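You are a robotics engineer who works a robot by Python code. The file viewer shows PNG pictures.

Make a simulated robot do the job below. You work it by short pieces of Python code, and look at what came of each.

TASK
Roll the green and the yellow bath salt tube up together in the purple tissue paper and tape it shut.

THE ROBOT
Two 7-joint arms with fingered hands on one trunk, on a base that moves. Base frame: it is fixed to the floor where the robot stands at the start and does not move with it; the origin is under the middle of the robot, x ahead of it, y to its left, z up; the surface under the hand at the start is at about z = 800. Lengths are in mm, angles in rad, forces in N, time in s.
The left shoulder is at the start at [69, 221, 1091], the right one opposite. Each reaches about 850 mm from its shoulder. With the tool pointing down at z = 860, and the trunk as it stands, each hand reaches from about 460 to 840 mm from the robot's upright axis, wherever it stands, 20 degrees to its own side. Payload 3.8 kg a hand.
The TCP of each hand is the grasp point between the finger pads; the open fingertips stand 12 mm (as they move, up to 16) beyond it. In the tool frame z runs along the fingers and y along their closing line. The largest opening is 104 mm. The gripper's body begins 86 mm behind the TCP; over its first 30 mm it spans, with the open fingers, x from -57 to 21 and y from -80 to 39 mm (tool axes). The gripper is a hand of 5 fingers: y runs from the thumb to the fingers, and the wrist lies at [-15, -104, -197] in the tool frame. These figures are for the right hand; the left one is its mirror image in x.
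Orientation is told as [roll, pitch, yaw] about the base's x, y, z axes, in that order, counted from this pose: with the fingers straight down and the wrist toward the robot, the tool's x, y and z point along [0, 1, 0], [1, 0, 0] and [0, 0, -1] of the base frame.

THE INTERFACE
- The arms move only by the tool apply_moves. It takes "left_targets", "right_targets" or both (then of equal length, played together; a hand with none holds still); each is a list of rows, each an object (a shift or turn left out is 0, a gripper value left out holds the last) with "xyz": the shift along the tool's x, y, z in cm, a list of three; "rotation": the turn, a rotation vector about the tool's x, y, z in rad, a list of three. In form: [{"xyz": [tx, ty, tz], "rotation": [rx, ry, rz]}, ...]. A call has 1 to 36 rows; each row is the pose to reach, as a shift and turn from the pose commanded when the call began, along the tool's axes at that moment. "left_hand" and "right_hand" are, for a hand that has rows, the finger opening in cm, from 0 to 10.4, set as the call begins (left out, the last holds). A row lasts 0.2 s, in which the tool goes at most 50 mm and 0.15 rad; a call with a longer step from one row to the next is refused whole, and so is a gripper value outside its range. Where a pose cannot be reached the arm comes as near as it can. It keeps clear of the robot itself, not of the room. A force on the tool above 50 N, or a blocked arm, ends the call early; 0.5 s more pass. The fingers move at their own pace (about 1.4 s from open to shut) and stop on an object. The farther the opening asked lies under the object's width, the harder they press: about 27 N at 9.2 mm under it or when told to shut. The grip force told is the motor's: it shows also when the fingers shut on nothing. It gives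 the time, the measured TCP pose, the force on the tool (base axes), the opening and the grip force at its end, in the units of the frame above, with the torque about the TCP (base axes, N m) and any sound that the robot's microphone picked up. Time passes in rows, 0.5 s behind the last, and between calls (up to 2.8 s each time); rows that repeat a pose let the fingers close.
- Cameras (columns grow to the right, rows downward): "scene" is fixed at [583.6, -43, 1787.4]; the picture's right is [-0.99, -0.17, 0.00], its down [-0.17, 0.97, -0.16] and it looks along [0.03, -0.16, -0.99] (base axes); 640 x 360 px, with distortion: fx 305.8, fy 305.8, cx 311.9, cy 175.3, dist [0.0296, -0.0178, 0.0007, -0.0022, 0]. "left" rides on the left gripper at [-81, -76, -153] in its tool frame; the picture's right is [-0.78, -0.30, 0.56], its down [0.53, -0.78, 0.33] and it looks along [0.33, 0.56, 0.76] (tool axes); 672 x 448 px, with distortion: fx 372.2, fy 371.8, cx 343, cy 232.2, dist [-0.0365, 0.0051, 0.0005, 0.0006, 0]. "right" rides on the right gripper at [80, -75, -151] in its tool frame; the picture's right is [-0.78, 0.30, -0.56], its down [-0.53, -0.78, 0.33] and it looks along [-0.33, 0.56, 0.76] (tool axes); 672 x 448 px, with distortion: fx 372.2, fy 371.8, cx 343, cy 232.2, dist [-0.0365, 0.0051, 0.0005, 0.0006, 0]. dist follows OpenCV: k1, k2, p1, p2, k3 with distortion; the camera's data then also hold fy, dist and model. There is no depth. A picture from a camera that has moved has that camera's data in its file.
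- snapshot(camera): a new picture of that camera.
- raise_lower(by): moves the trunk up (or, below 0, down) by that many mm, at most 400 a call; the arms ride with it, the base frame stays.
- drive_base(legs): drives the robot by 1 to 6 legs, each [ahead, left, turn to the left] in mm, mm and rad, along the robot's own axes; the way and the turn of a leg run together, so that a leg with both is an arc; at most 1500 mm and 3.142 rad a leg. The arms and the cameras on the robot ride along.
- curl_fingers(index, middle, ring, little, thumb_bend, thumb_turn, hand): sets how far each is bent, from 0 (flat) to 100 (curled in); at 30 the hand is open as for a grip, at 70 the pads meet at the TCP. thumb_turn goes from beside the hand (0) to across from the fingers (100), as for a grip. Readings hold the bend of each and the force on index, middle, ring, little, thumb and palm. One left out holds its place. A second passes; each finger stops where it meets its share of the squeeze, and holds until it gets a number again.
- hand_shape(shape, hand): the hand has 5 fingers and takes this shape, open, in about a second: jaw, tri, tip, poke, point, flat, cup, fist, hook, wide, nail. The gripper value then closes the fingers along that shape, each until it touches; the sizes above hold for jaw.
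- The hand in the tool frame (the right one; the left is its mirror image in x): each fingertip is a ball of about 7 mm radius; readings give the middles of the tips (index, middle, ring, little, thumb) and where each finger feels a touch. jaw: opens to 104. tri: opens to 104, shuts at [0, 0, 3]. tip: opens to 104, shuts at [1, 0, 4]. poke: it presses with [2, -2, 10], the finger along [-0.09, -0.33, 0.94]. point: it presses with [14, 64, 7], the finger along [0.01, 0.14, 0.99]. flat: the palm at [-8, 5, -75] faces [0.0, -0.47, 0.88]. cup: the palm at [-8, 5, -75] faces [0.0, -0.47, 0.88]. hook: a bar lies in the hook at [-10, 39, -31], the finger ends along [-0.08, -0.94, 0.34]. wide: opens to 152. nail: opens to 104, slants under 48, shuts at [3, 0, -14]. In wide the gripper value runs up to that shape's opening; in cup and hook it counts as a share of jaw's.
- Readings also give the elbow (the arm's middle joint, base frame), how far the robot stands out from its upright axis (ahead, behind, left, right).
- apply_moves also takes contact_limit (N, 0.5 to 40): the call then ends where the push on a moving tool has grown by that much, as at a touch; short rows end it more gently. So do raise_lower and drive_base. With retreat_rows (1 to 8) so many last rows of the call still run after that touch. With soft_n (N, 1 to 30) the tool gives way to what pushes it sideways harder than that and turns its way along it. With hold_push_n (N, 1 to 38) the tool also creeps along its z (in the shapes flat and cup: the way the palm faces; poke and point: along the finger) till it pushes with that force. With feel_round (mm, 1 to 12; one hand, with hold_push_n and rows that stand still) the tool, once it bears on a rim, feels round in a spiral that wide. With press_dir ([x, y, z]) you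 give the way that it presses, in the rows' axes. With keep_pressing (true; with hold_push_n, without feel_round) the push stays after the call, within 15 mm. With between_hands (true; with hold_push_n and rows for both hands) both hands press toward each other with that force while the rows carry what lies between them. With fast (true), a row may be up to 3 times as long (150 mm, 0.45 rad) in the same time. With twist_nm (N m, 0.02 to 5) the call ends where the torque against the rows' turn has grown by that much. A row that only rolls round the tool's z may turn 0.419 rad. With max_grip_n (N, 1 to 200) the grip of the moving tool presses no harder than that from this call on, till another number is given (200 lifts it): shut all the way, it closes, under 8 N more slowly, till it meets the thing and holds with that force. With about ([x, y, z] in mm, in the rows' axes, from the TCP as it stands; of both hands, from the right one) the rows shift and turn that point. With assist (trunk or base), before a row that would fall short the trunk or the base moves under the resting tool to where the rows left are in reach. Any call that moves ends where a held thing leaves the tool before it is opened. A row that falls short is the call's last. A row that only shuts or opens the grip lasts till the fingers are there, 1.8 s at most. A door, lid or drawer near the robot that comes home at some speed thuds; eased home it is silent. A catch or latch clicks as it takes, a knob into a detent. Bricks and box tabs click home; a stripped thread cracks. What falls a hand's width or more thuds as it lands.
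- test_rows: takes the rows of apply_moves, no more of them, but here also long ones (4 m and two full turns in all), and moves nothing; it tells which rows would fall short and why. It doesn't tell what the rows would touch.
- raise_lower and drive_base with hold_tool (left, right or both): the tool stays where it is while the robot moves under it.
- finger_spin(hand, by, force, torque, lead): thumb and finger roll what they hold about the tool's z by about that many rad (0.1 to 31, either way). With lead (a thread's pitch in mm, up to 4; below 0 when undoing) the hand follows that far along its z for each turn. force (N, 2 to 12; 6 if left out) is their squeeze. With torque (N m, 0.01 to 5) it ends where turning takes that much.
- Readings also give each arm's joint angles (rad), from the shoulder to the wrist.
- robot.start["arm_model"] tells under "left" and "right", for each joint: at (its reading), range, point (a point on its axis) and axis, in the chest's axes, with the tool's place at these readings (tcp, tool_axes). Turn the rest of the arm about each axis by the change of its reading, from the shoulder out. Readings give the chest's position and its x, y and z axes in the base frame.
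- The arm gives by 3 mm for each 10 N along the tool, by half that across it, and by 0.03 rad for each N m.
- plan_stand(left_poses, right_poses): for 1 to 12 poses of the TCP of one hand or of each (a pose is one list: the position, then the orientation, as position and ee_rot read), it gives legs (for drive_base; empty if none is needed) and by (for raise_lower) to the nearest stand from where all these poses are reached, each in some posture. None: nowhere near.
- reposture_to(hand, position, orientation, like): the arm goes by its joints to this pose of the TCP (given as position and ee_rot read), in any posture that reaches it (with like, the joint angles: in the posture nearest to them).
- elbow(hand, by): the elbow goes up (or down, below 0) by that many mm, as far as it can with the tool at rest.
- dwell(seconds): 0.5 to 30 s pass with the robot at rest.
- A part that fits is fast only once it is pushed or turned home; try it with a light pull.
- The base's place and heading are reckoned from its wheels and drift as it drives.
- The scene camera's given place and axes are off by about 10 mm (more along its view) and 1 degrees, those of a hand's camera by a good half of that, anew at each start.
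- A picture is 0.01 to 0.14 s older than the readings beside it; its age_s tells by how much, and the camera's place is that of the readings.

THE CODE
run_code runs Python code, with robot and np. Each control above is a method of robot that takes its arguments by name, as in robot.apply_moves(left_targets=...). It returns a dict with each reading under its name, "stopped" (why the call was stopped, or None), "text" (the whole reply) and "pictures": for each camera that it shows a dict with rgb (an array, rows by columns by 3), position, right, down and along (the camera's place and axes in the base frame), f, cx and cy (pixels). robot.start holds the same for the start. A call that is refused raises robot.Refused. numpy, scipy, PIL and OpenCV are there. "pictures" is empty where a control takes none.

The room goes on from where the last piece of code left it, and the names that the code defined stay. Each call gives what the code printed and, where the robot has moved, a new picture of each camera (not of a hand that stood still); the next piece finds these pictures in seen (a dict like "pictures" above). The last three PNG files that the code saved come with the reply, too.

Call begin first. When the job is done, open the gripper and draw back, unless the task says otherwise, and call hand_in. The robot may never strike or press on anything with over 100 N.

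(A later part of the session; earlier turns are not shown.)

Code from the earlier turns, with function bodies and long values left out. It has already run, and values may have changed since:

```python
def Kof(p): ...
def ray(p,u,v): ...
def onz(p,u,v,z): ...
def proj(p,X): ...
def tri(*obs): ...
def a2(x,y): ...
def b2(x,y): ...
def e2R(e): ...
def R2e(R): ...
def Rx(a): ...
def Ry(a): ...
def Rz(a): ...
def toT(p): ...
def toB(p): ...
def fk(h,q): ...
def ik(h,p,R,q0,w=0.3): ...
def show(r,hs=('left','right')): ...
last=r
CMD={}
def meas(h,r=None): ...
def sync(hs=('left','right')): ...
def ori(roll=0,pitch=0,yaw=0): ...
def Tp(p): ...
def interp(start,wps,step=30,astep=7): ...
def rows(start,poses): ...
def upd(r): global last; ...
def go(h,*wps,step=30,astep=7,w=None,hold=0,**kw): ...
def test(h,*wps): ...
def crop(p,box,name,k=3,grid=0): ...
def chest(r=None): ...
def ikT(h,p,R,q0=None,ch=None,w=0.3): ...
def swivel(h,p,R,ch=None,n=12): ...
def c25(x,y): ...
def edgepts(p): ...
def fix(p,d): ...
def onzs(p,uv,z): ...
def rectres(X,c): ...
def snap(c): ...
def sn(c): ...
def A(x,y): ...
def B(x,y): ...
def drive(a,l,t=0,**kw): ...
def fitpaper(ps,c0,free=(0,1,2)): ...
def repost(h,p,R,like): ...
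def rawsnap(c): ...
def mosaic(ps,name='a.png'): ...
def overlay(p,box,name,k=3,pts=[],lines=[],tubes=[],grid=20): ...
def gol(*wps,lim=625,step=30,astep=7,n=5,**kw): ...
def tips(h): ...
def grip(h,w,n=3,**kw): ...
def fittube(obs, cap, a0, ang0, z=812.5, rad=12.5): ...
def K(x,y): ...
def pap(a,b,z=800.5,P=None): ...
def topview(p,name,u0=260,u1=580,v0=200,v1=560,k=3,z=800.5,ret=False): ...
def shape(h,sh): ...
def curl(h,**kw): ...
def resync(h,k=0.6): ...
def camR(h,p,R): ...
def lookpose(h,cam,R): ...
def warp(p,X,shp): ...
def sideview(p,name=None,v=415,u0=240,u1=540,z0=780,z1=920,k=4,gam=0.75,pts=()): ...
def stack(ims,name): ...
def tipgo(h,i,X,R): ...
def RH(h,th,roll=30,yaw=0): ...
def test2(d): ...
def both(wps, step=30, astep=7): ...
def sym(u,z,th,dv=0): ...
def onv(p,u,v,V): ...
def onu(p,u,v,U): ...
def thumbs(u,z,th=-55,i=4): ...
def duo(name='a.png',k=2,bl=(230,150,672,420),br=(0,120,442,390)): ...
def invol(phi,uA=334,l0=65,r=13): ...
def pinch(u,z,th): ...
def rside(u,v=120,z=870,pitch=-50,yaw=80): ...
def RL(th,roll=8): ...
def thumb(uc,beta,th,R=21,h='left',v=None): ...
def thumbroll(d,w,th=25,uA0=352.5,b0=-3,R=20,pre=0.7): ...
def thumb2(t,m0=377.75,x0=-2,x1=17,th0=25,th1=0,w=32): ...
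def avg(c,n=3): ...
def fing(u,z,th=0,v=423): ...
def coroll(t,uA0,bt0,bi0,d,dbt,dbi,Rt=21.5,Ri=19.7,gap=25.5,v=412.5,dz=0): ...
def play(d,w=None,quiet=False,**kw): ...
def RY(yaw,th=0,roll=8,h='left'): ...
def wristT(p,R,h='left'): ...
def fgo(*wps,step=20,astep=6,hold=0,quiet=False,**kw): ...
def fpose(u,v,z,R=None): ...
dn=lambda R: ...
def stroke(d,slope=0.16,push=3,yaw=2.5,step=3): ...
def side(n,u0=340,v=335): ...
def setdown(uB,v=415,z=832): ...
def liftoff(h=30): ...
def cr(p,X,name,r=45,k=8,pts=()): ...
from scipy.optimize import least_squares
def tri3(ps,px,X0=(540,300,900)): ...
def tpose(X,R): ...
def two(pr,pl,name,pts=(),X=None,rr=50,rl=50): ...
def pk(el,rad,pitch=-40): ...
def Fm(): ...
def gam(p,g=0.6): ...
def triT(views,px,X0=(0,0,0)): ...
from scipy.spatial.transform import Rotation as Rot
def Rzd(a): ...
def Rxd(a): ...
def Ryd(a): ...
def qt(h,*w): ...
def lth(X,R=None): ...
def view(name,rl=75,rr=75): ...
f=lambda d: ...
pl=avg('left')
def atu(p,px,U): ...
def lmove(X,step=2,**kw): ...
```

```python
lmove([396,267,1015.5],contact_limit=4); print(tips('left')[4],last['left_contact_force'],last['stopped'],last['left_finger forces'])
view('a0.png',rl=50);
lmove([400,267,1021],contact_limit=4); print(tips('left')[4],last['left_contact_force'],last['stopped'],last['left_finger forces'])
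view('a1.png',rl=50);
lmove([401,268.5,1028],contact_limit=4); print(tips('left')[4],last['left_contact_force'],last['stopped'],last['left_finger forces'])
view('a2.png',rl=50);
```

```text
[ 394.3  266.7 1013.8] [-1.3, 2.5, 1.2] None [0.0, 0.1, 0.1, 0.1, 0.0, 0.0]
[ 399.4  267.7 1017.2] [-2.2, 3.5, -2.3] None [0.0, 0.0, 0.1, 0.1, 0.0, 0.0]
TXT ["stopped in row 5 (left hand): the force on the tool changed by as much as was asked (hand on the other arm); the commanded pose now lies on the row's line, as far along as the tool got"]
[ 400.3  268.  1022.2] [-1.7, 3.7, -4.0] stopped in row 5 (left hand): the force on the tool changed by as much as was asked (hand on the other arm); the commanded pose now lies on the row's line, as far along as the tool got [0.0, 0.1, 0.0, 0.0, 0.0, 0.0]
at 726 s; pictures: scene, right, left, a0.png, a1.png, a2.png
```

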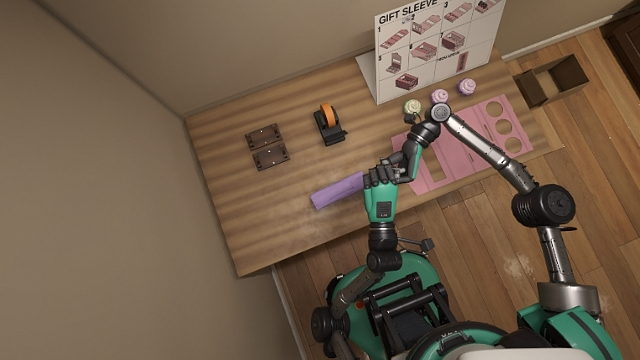

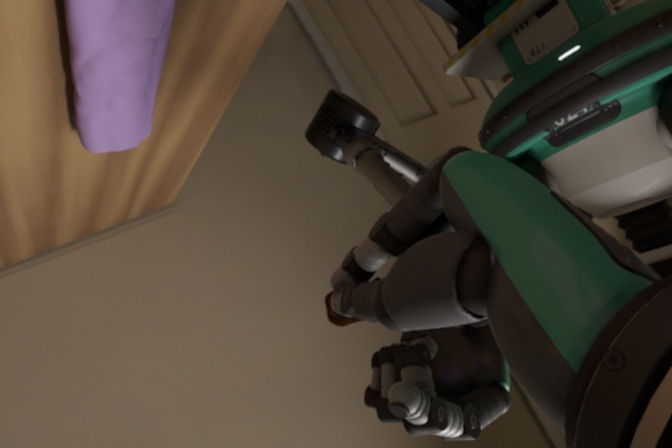

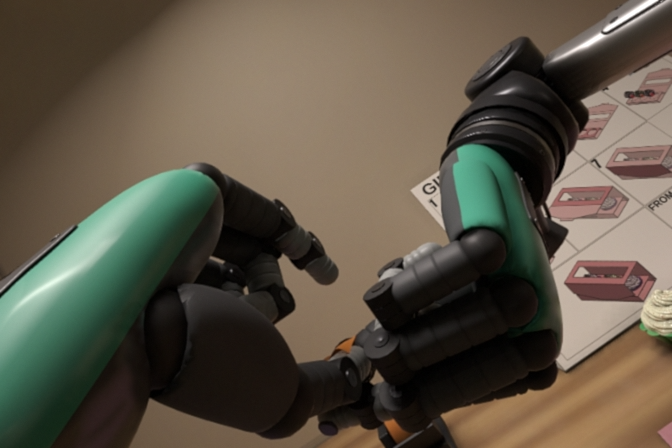

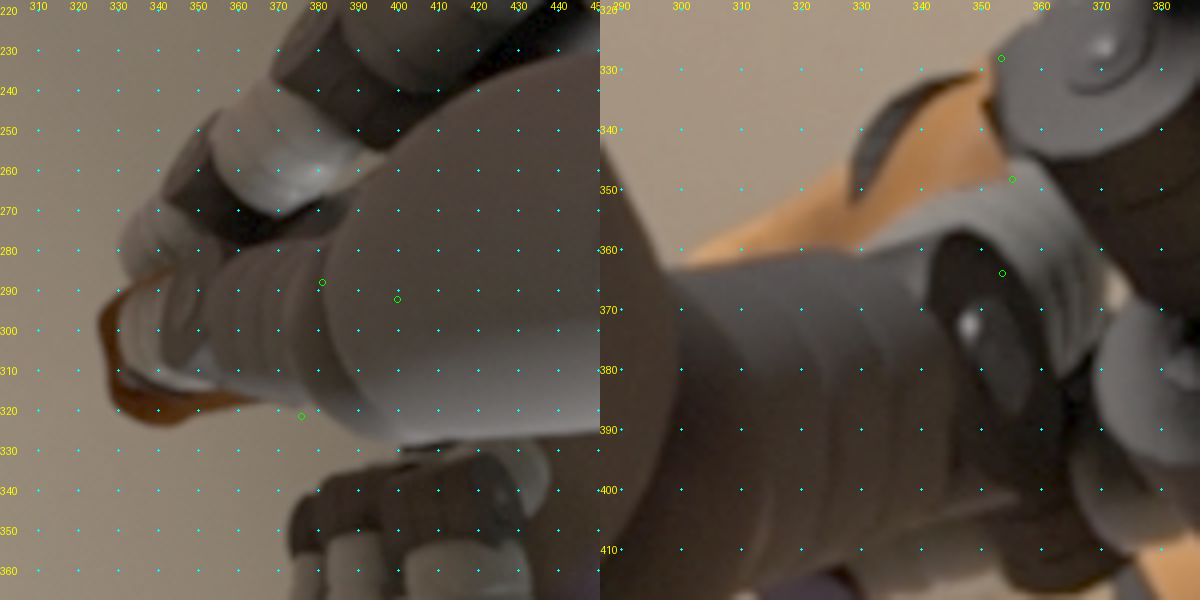

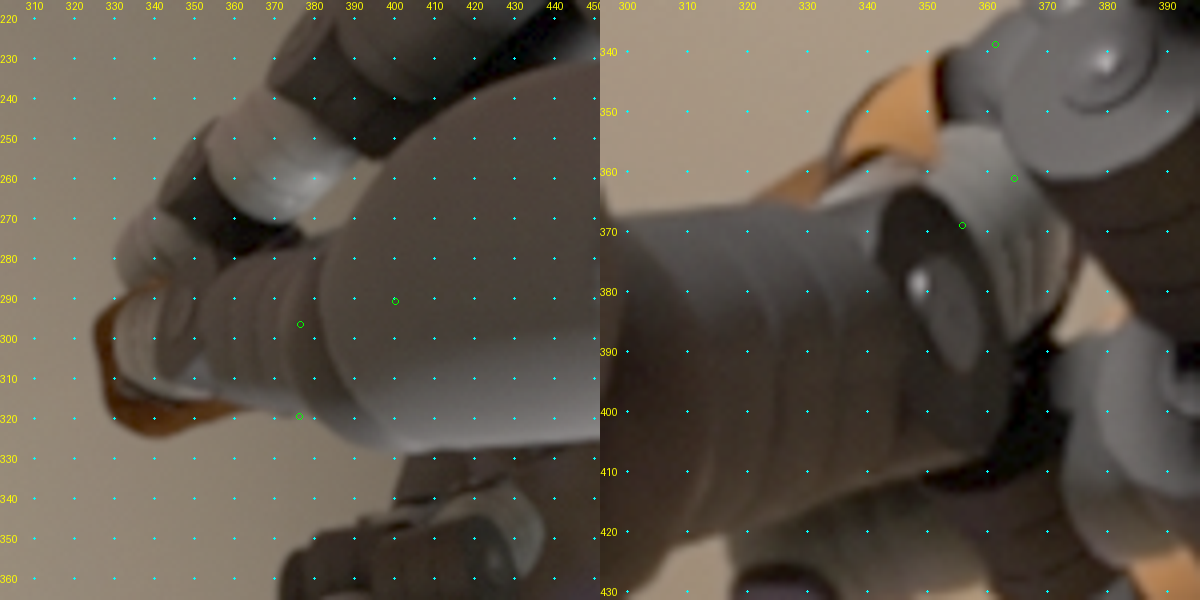

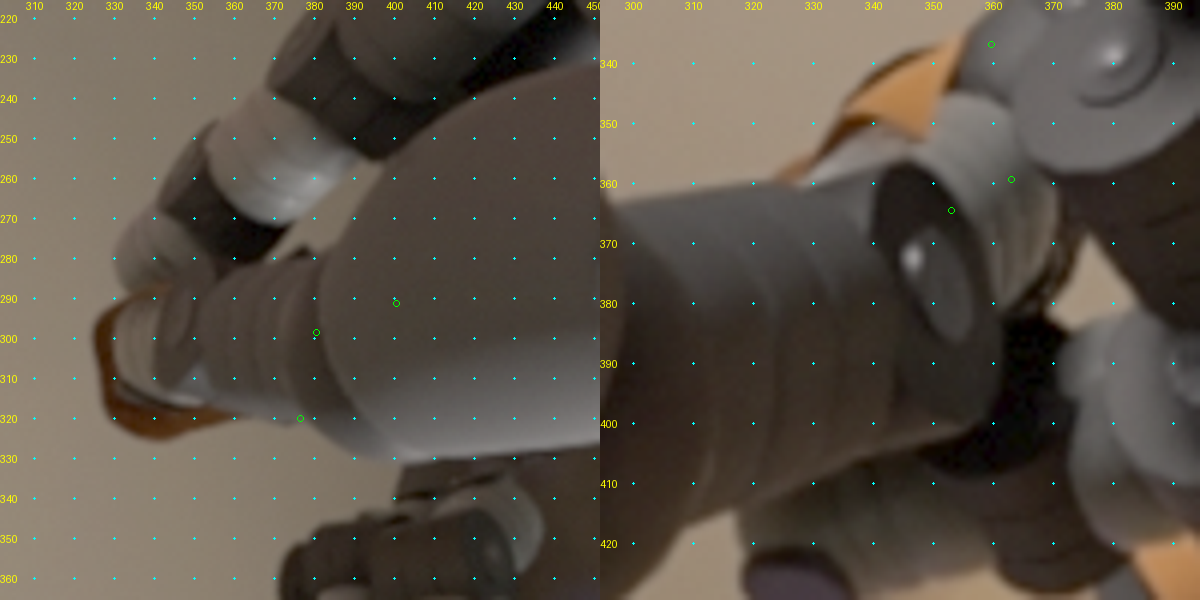

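```python
lmove([396.5,271.5,1023],step=1.5,hold=2); print(tips('left')[4],last['left_mean force'])
view('a0.png',rl=50);
TH0=tips('left')[4].copy()
def close_keep(h,ws,X,**kw):
    for w in ws:
        p,R=CMD[h]; t=np.array(last[h+'_fingertips'][4])
        dy=(-(w/2+8.3))-t[1]
        cur=tips(h)[4]
        pn=p+(np.array(X)-cur)*0.6-R[:,1]*dy
        go(h,(pn,R),step=2,w=w,hold=1,quiet=True,**kw)
        print(w,tips(h)[4],tips(h)[0],last[h+'_contact_force'],last[h+'_gripper_force'])
close_keep('left',(28,22,16),TH0)
view('a1.png',rl=50);
```

```text
[ 400.8  271.  1032.7] [-0.44, 0.8, 0.18]
28 [ 401.8  269.7 1031.9] [ 426.   260.8 1066.6] [-0.5, 0.2, 2.1] 0.0
22 [ 401.9  270.  1033.2] [ 422.4  263.2 1059.9] [-0.1, 0.3, 0.3] 0.1
16 [ 401.7  270.8 1033.3] [ 419.2  264.6 1058.1] [0.5, -0.1, 0.3] 0.0
at 731 s; pictures: scene, left, a0.png, a1.png
```

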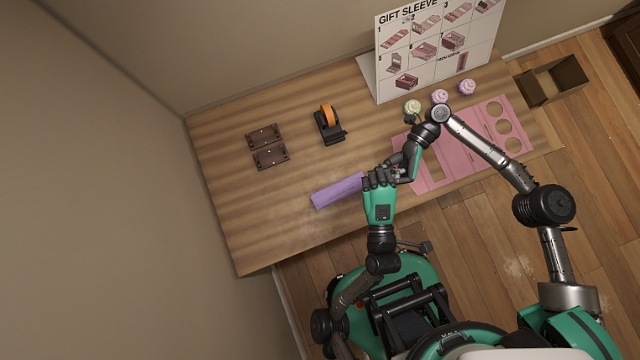

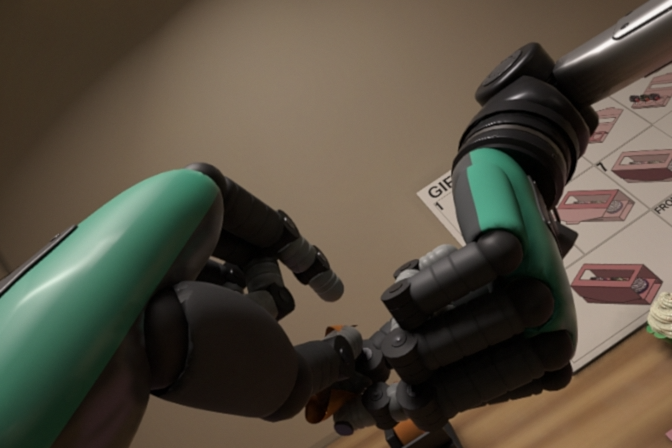

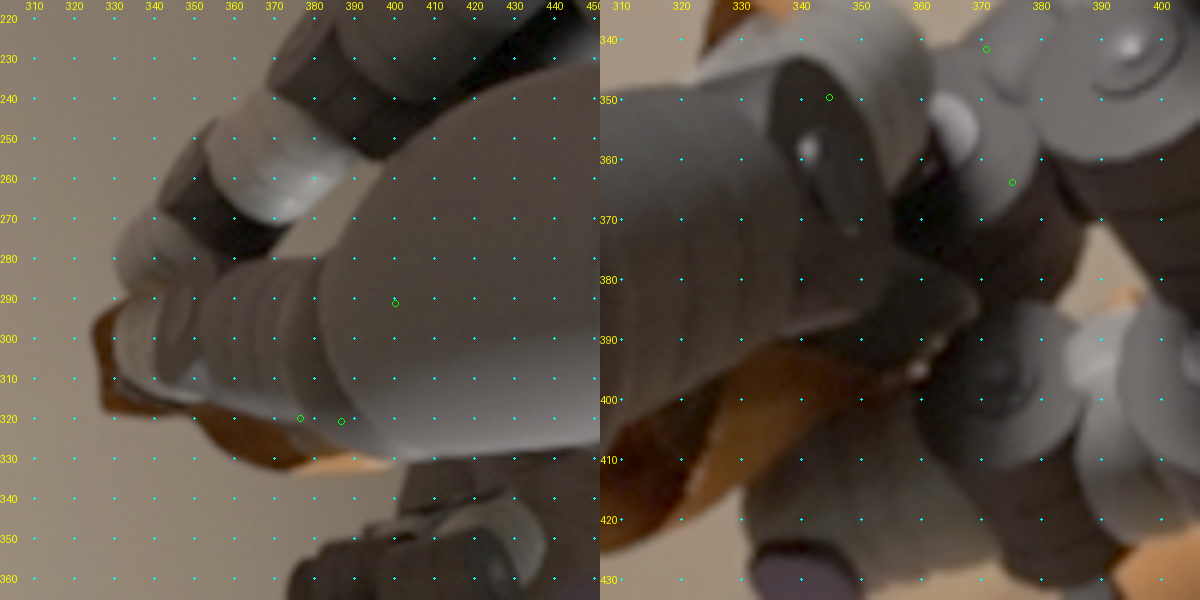

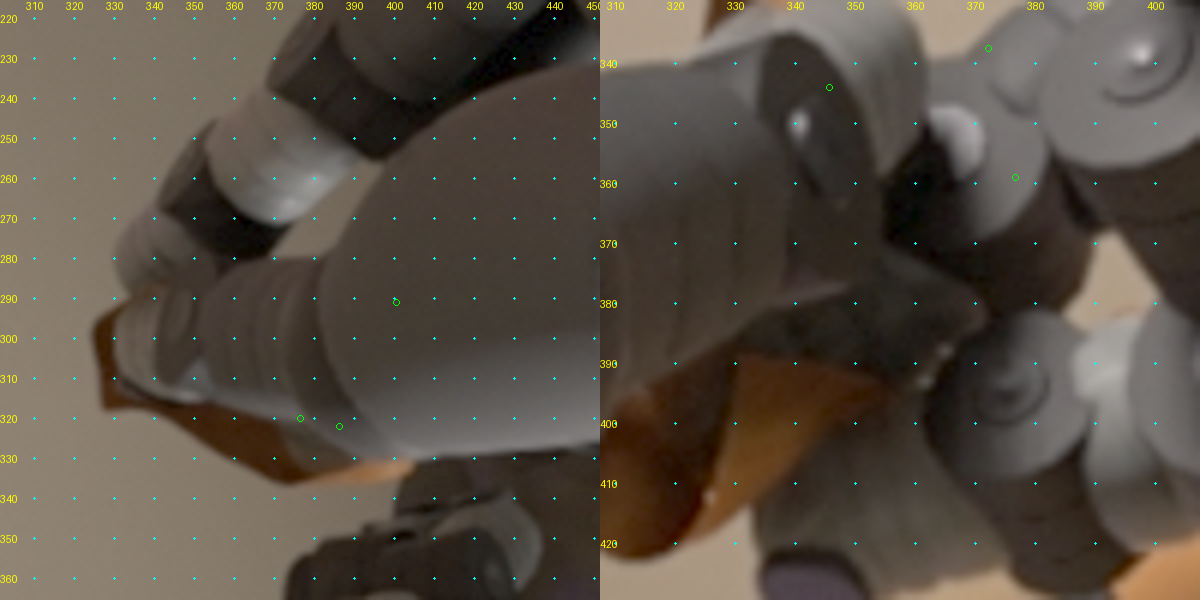

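```python
def view2(name,X=None,rl=60,rr=60):
    pl=avg('left',2); pr=avg('right',2)
    X=tips('left')[4] if X is None else X
    two(gam(pr),gam(pl),name,rr=rr,rl=rl,X=X,pts=list(tips('left')[[0,4]]))
    return pl,pr
view2('a0.png')
ps=avg('scene',4); cr(ps,tips('left')[4],'a1.png',r=25,k=14,pts=list(tips('left')[[0,4]]));
```

```text
at 731 s; pictures: a0.png, a1.png
```

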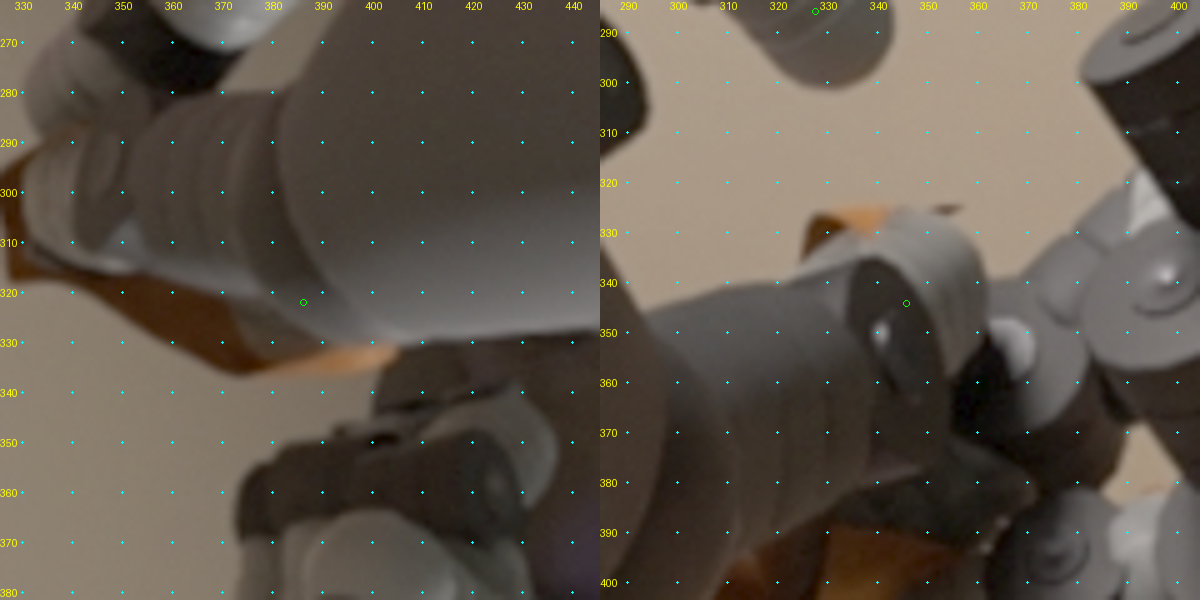

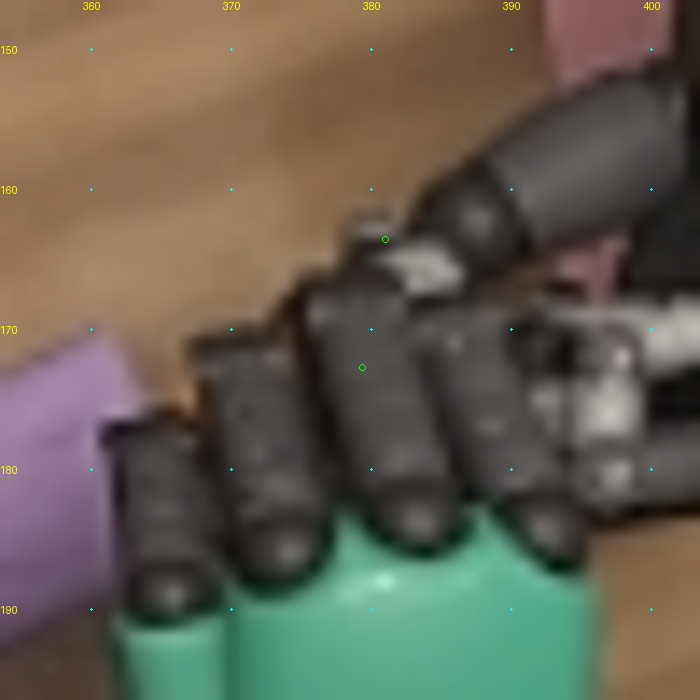

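```python
TH0=tips('left')[4].copy()
close_keep('left',(10,4),TH0,max_grip_n=5)
p,R=CMD['left']
go('left',(p-R[:,1]*2.5,R),step=1,w=0,hold=4,max_grip_n=5)
print(tips('left')[[0,4]],last['left_fingertips'][0],last['left_fingertips'][4])
view2('a0.png');
```

```text
10 [ 402.8  270.4 1032.4] [ 416.1  264.5 1051.7] [0.8, 0.0, 0.6] 4.7
4 [ 401.2  270.2 1033.4] [ 412.2  265.9 1047.7] [-0.9, -0.1, 0.7] 0.0
t 735.3 stopped: None | base [148.4, 270.4, -1.043] chest [163.9, 247.9, 1099.2]
  left T [ 403.6  270.7 1042.3] rpy [ -1.3 -54.8 -18.6] F [-0.2  0.8 -0.1] w 0.1 gf 5.2 ff [0.0, 0.0, 0.1, 0.0, 0.1, 0.1] elb [ 51.5 536.3 837.3] q [0.621, 0.232, -0.539, 2.274, -0.134, -0.981, 0.485]
[[ 410.2  266.5 1044. ]
 [ 402.6  270.4 1033.4]] [-1.8, 5.8, 5.3] [-0.5, -7.7, 4.5]
at 736 s; pictures: scene, left, a0.png
```

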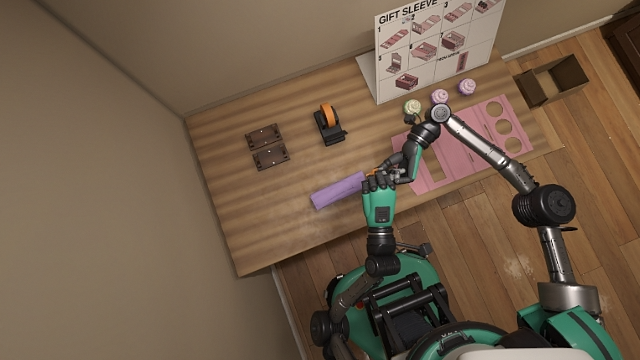

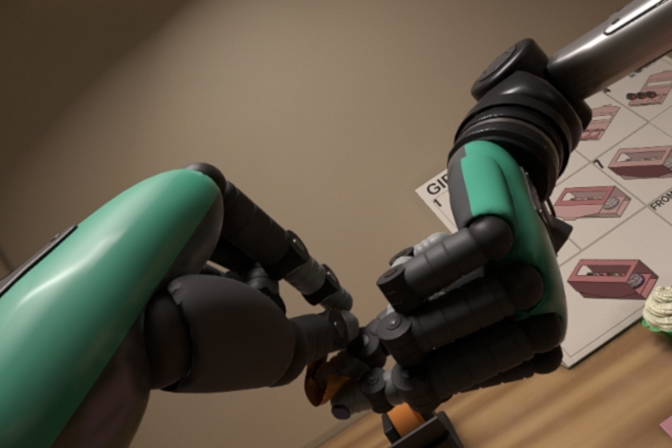

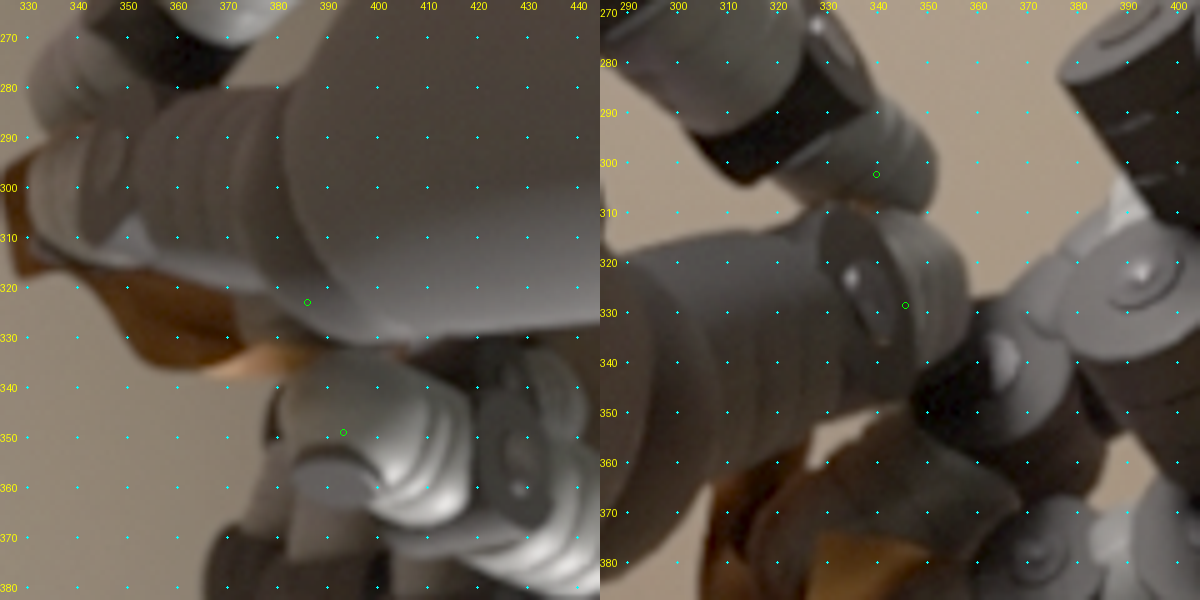

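```python
Wv=np.array([0.86,0,-0.51]); Wv/=np.linalg.norm(Wv); Sv=np.array([0,1.,0]); Nv=np.cross(Wv,Sv); print(Nv)
RT0=tips('right')[4].copy(); RL0=CMD['left'][1].copy(); lt=np.array(last['left_fingertips'][4])
off=tips('left')[4]-(CMD['left'][0]+RL0@lt); print('cmd->meas',off)
dd=tips('left')[4]-RT0; print(dd@Sv,dd@Nv,dd@Wv); W0=dd@Wv
def orb(phi,rho,L=52):
    st=L-8.5*np.radians(180+rho)
    X=RT0+st*(np.cos(np.radians(phi))*Sv+np.sin(np.radians(phi))*Nv)+W0*Wv
    R=Rot.from_rotvec(np.radians(rho)*Wv).as_matrix()@RL0
    return (X-R@lt,R)
sched=[(127,-12),(115,-25),(102,-38),(90,-50),(75,-60),(60,-70),(45,-78),(30,-85),(15,-88),(0,-90)]
print(qt('left',*[orb(*s) for s in sched]))
```

```text
[ 0.5 -0.   0.9]
cmd->meas [1.1 0.  3.3]
-19.35544117315021 13.750307045414882 -11.423451978081927
every row is in reach
at 736 s; pictures: scene
```

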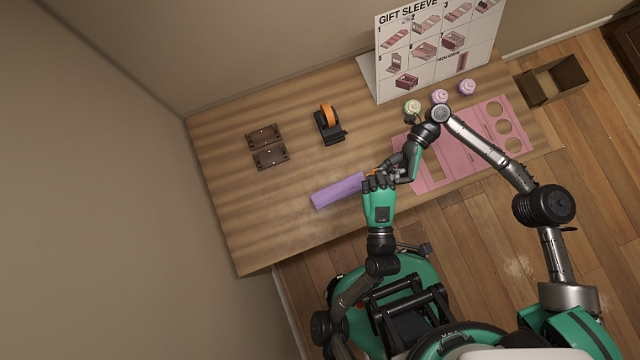

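```python
sync(['left']); RL0=CMD['left'][1].copy()
def fT(h): return toT(last[h+'_mean force']).round(1)
def orbit(steps,name,L=50):
    for s in steps:
        go('left',orb(*s,L=L),step=3,astep=4,hold=2,quiet=True,contact_limit=4)
        dd=tips('left')[4]-tips('right')[4]
        print(s,fT('left'),(dd@Sv).round(1),(dd@Nv).round(1),(dd@Wv).round(1),last['left_fingertips'][0],last['left_fingertips'][4],last['stopped'])
        if last['stopped'] or np.linalg.norm(fT('left'))>3: break
    view2(name,X=(tips('left')[4]+tips('right')[4])/2,rl=75,rr=75)
orbit(sched[:2],'a0.png')
if not last['stopped']: orbit(sched[2:4],'a1.png')
```

```text
(127, -12) [-0.   0.  -0.2] -15.7 18.5 -9.8 [-1.8, 5.8, 5.3] [-0.5, -7.7, 4.5] None
(115, -25) [ 0.3 -0.3 -0.5] -11.9 24.2 -11.3 [-1.8, 5.8, 5.3] [-0.5, -7.7, 4.5] None
(102, -38) [ 0.1 -0.2 -0.2] -6.6 27.9 -11.7 [-1.8, 5.8, 5.3] [-0.5, -7.7, 4.5] None
(90, -50) [-0.   0.2 -0. ] -0.2 30.0 -12.4 [-1.8, 5.8, 5.3] [-0.5, -7.7, 4.5] None
at 741 s; pictures: scene, left, a0.png, a1.png
```

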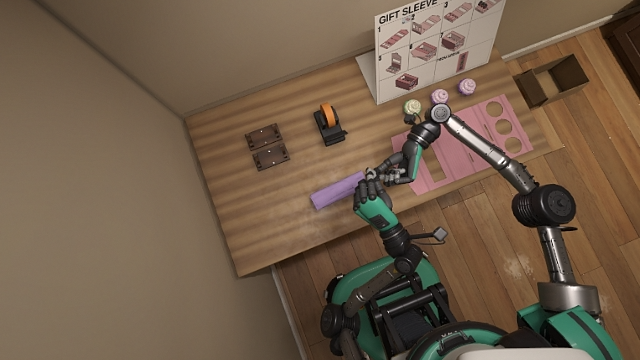

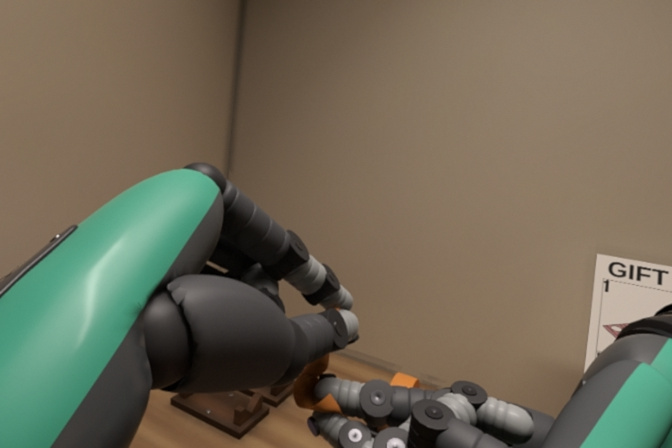

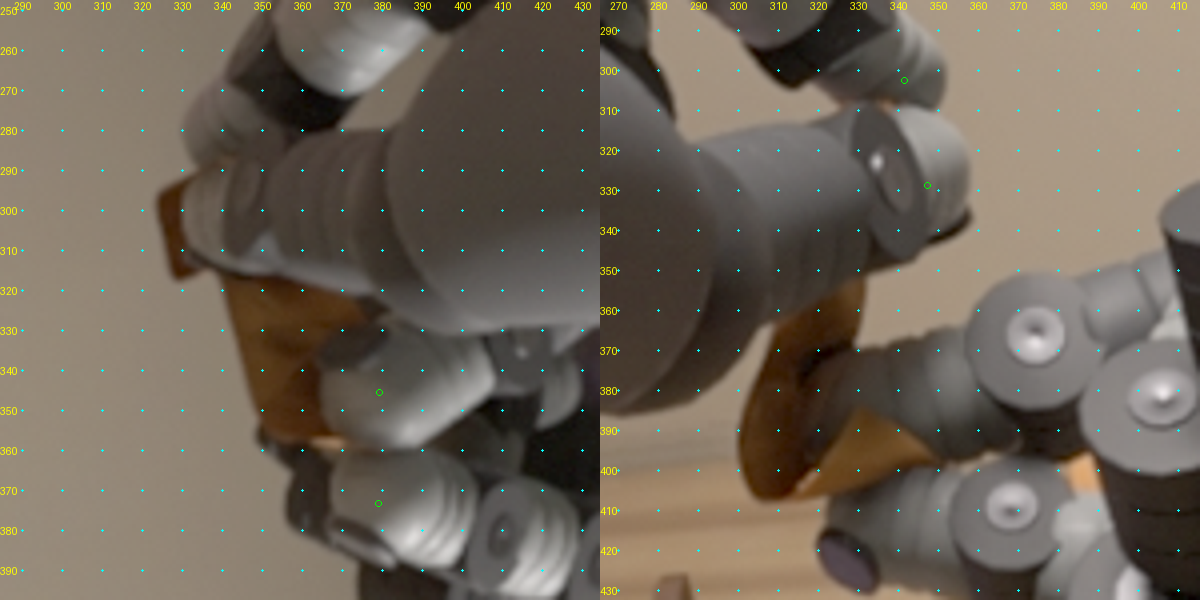

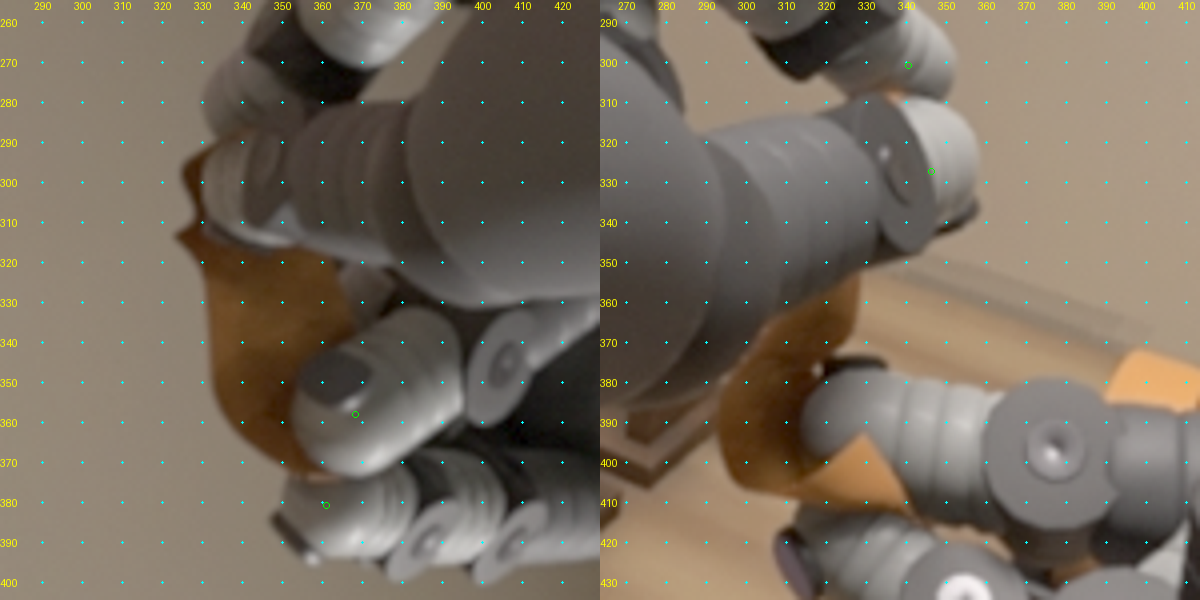

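```python
orbit(sched[4:7],'a0.png',L=52)
if not last['stopped']: orbit(sched[7:],'a1.png',L=53)
```

```text
(75, -60) [-0.4  0.3 -0.4] 8.9 32.5 -10.5 [-1.8, 5.8, 5.3] [-0.5, -7.7, 4.5] None
(60, -70) [-0.3  0.7 -0.2] 16.9 29.4 -11.3 [-1.8, 5.8, 5.3] [-0.5, -7.7, 4.5] None
(45, -78) [ 0.2 -0.  -0.3] 25.6 26.5 -10.5 [-1.8, 5.8, 5.3] [-0.5, -7.7, 4.5] None
(30, -85) [-0.  -0.3 -0.1] 33.1 18.8 -11.4 [-1.8, 5.8, 5.3] [-0.5, -7.7, 4.5] None
(15, -88) [ 0.2 -0.8 -0.4] 36.9 10.1 -11.2 [-1.8, 5.8, 5.3] [-0.5, -7.7, 4.5] None
(0, -90) [ 1.6 -2.1 -0.1] 37.7 0.2 -9.9 [-1.8, 5.8, 5.3] [-0.5, -7.7, 4.5] None
at 749 s; pictures: scene, left, a0.png, a1.png
```

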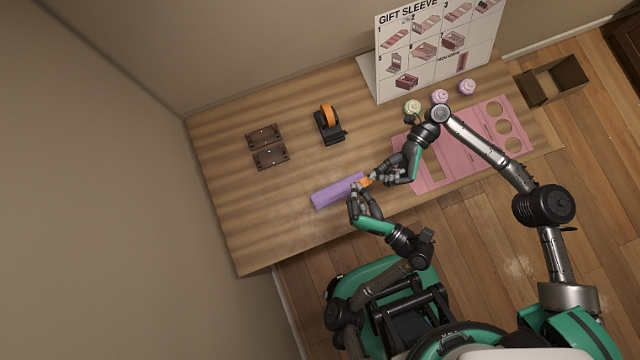

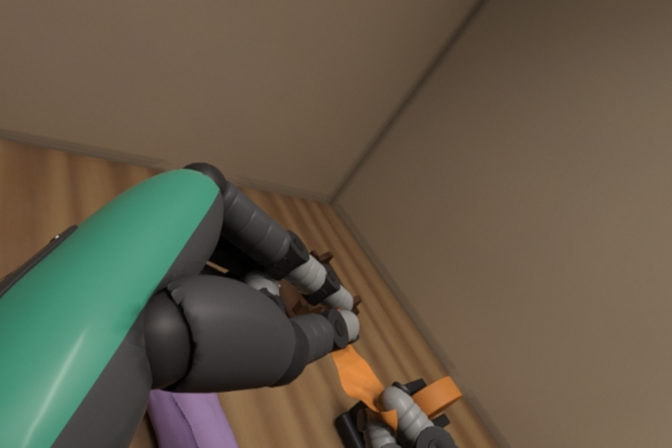

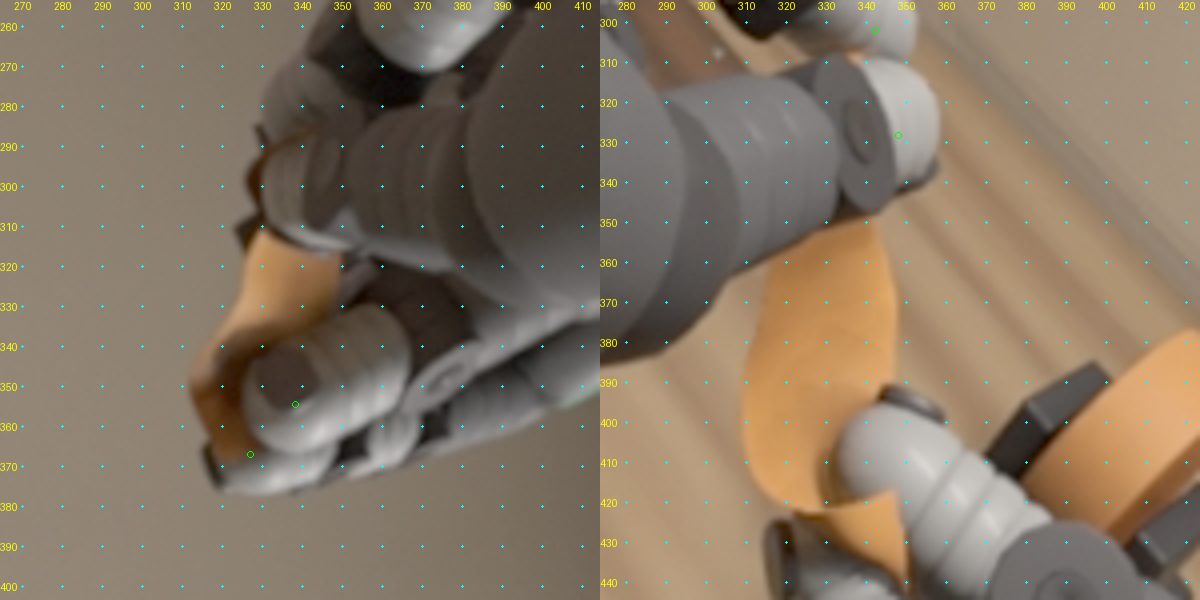

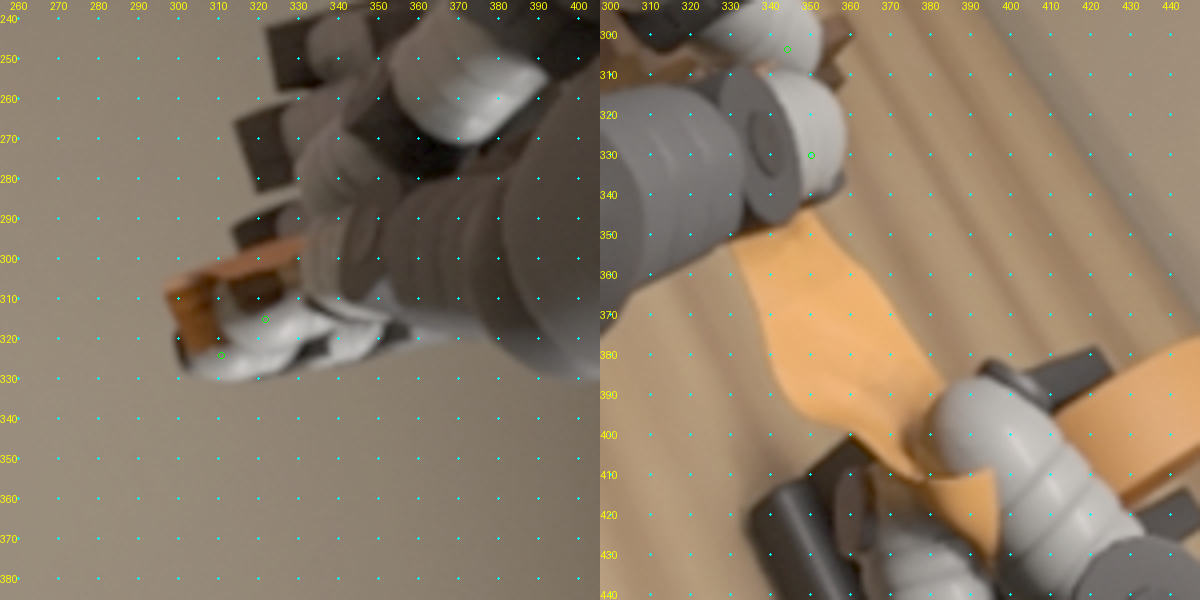

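```python
p,R=CMD['left']
go('left',(p+[0,-2,0],R),step=1,hold=2,quiet=True); print(fT('left'))
TH0=tips('left')[4].copy()
close_keep('left',(5,12,20),TH0)
view2('a0.png',X=(tips('left')[4]+tips('right')[4])/2,rl=75,rr=75);
```

```text
[ 1.1 -0.4  0.2]
5 [ 394.8  326.9 1018.9] [ 398.4  347.  1022.8] [-0.4, -0.2, 0.0] 0.1
12 [ 395.2  326.5 1021.6] [ 399.7  352.  1026.2] [0.1, 0.4, 0.6] 0.0
20 [ 395.3  327.7 1020.6] [ 401.   361.8 1026. ] [-0.4, -0.5, 0.1] 0.0
at 753 s; pictures: scene, left, a0.png
```

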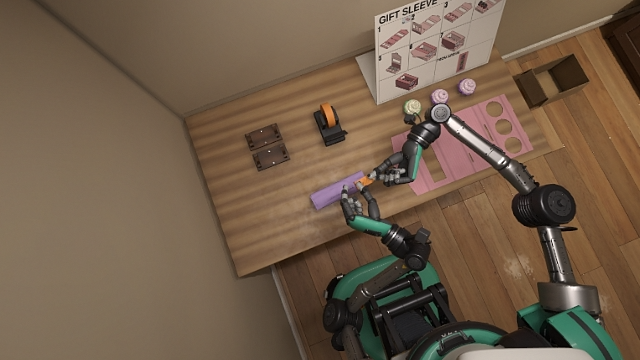

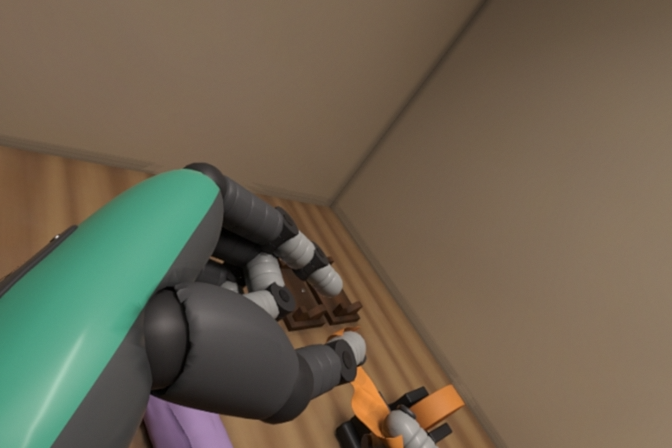

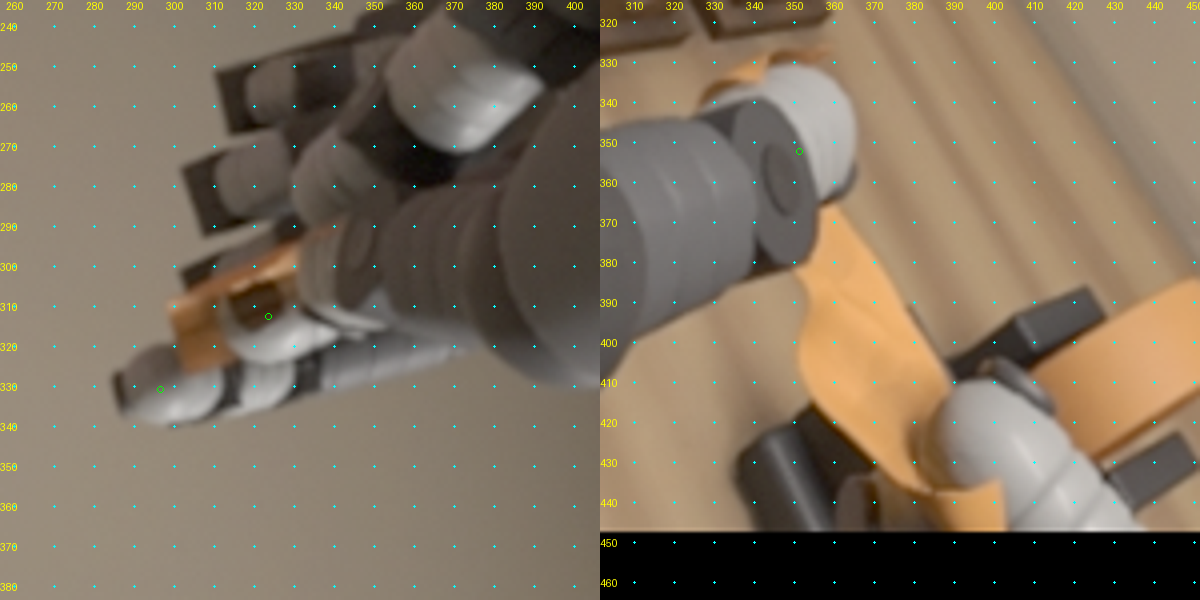

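```python
lt=np.array(last['left_fingertips'][4]); sync(['left'])
def orb2(phi,rho,st):
    X=tips('right')[4]+st*(np.cos(np.radians(phi))*Sv+np.sin(np.radians(phi))*Nv)+W0*Wv
    R=Rot.from_rotvec(np.radians(rho)*Wv).as_matrix()@RL0
    return (X-R@lt,R)
S2=[(-8,-100,38),(-15,-112,39.5),(-18,-125,41.5),(-18,-138,43.5)]
print(qt('left',*[orb2(*s) for s in S2]))
for i,s in enumerate(S2):
    if 'every row' not in qt('left',orb2(*s)): print('no',s); break
    go('left',orb2(*s),step=3,astep=3,hold=2,quiet=True)
    dd=tips('left')[4]-tips('right')[4]
    print(s,fT('left'),(dd@Sv).round(1),(dd@Nv).round(1),(dd@Wv).round(1))
    if i%2 or np.linalg.norm(fT('left'))>2.5: view2('a%d.png'%i,X=(tips('left')[4]+tips('right')[4])/2,rl=75,rr=75)
    if np.linalg.norm(fT('left'))>2.5: break
```

```text
every row is in reach
(-8, -100, 38) [ 0.2  0.1 -0.1] 39.1 -4.9 -10.7
(-15, -112, 39.5) [0.  0.2 0.1] 38.2 -10.3 -10.6
(-18, -125, 41.5) [ 0.4  0.1 -0.4] 41.0 -12.4 -11.2
(-18, -138, 43.5) [-0.2  0.2  0.1] 41.1 -13.6 -10.2
at 759 s; pictures: scene, left, a1.png, a3.png
```

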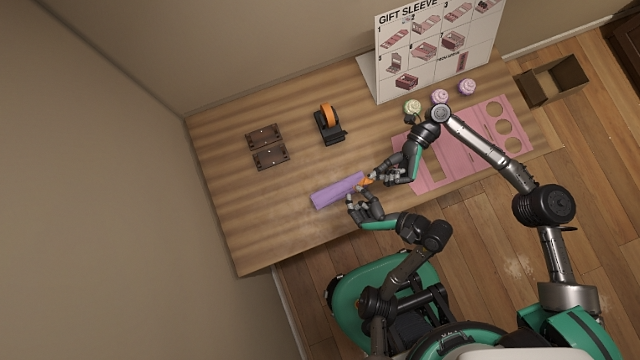

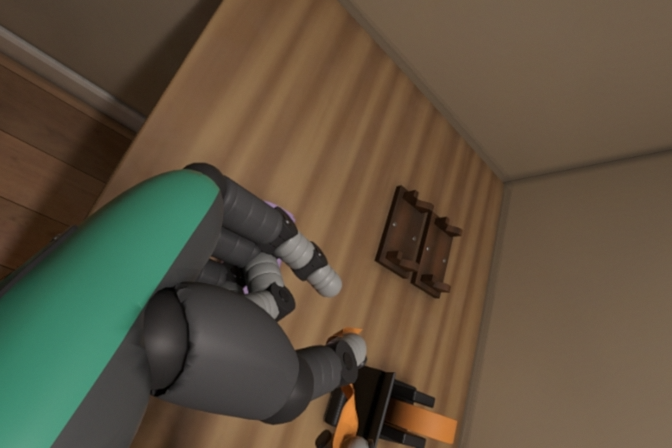

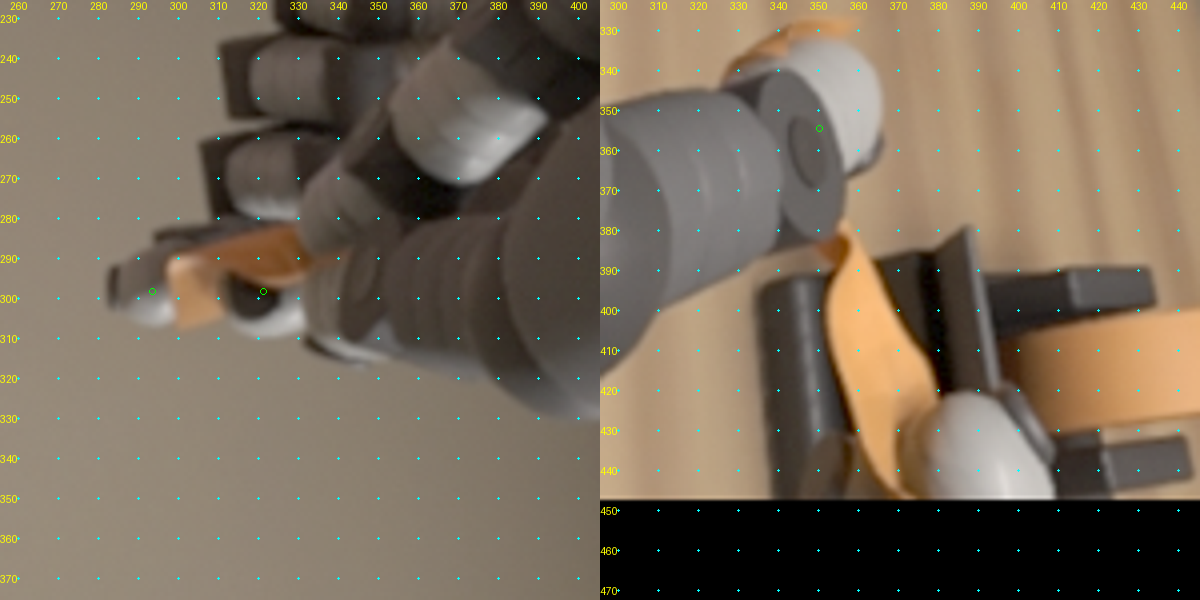

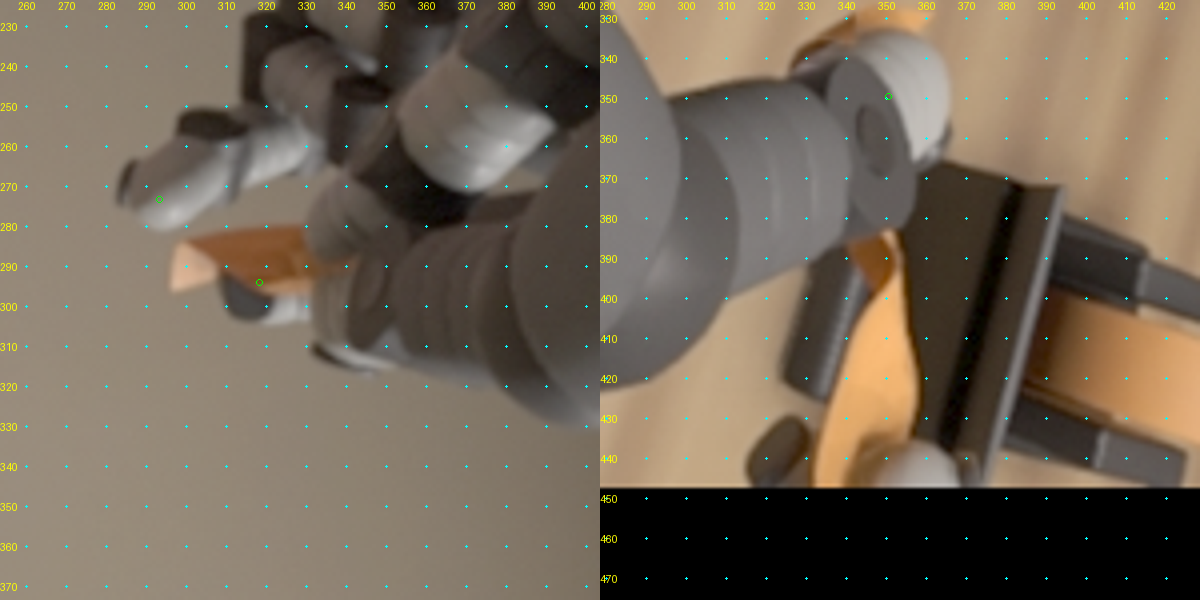

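```python
n=0
for st in (45.5,47.5,49.5,51.5,53.5,55.5):
    go('left',orb2(-18,-138,st),step=1,hold=2,quiet=True)
    dd=tips('left')[4]-tips('right')[4]
    F=fT('left'); print(st,F,np.linalg.norm(F).round(1),(dd@Sv).round(1),(dd@Nv).round(1),(dd@Wv).round(1))
    if st in(47.5,51.5,55.5) or np.linalg.norm(F)>2.5: view2('a%d.png'%n,X=(tips('left')[4]+tips('right')[4])/2,rl=75,rr=60); n+=1
    if np.linalg.norm(F)>2.5: break
```

```text
45.5 [ 0.2 -0.7 -0. ] 0.7 43.1 -12.6 -11.6
47.5 [ 1.1 -0.9 -0. ] 1.4 46.0 -13.6 -11.6
49.5 [ 0.6 -1.1  0.1] 1.3 46.8 -13.3 -10.1
51.5 [ 0.7 -0.8  0.2] 1.1 49.7 -15.2 -10.3
53.5 [ 0.5 -0.8  0.6] 1.1 50.5 -16.0 -9.9
55.5 [ 0.2 -0.4  0.4] 0.6 53.5 -16.2 -9.7
at 766 s; pictures: scene, left, a0.png, a1.png, a2.png
```

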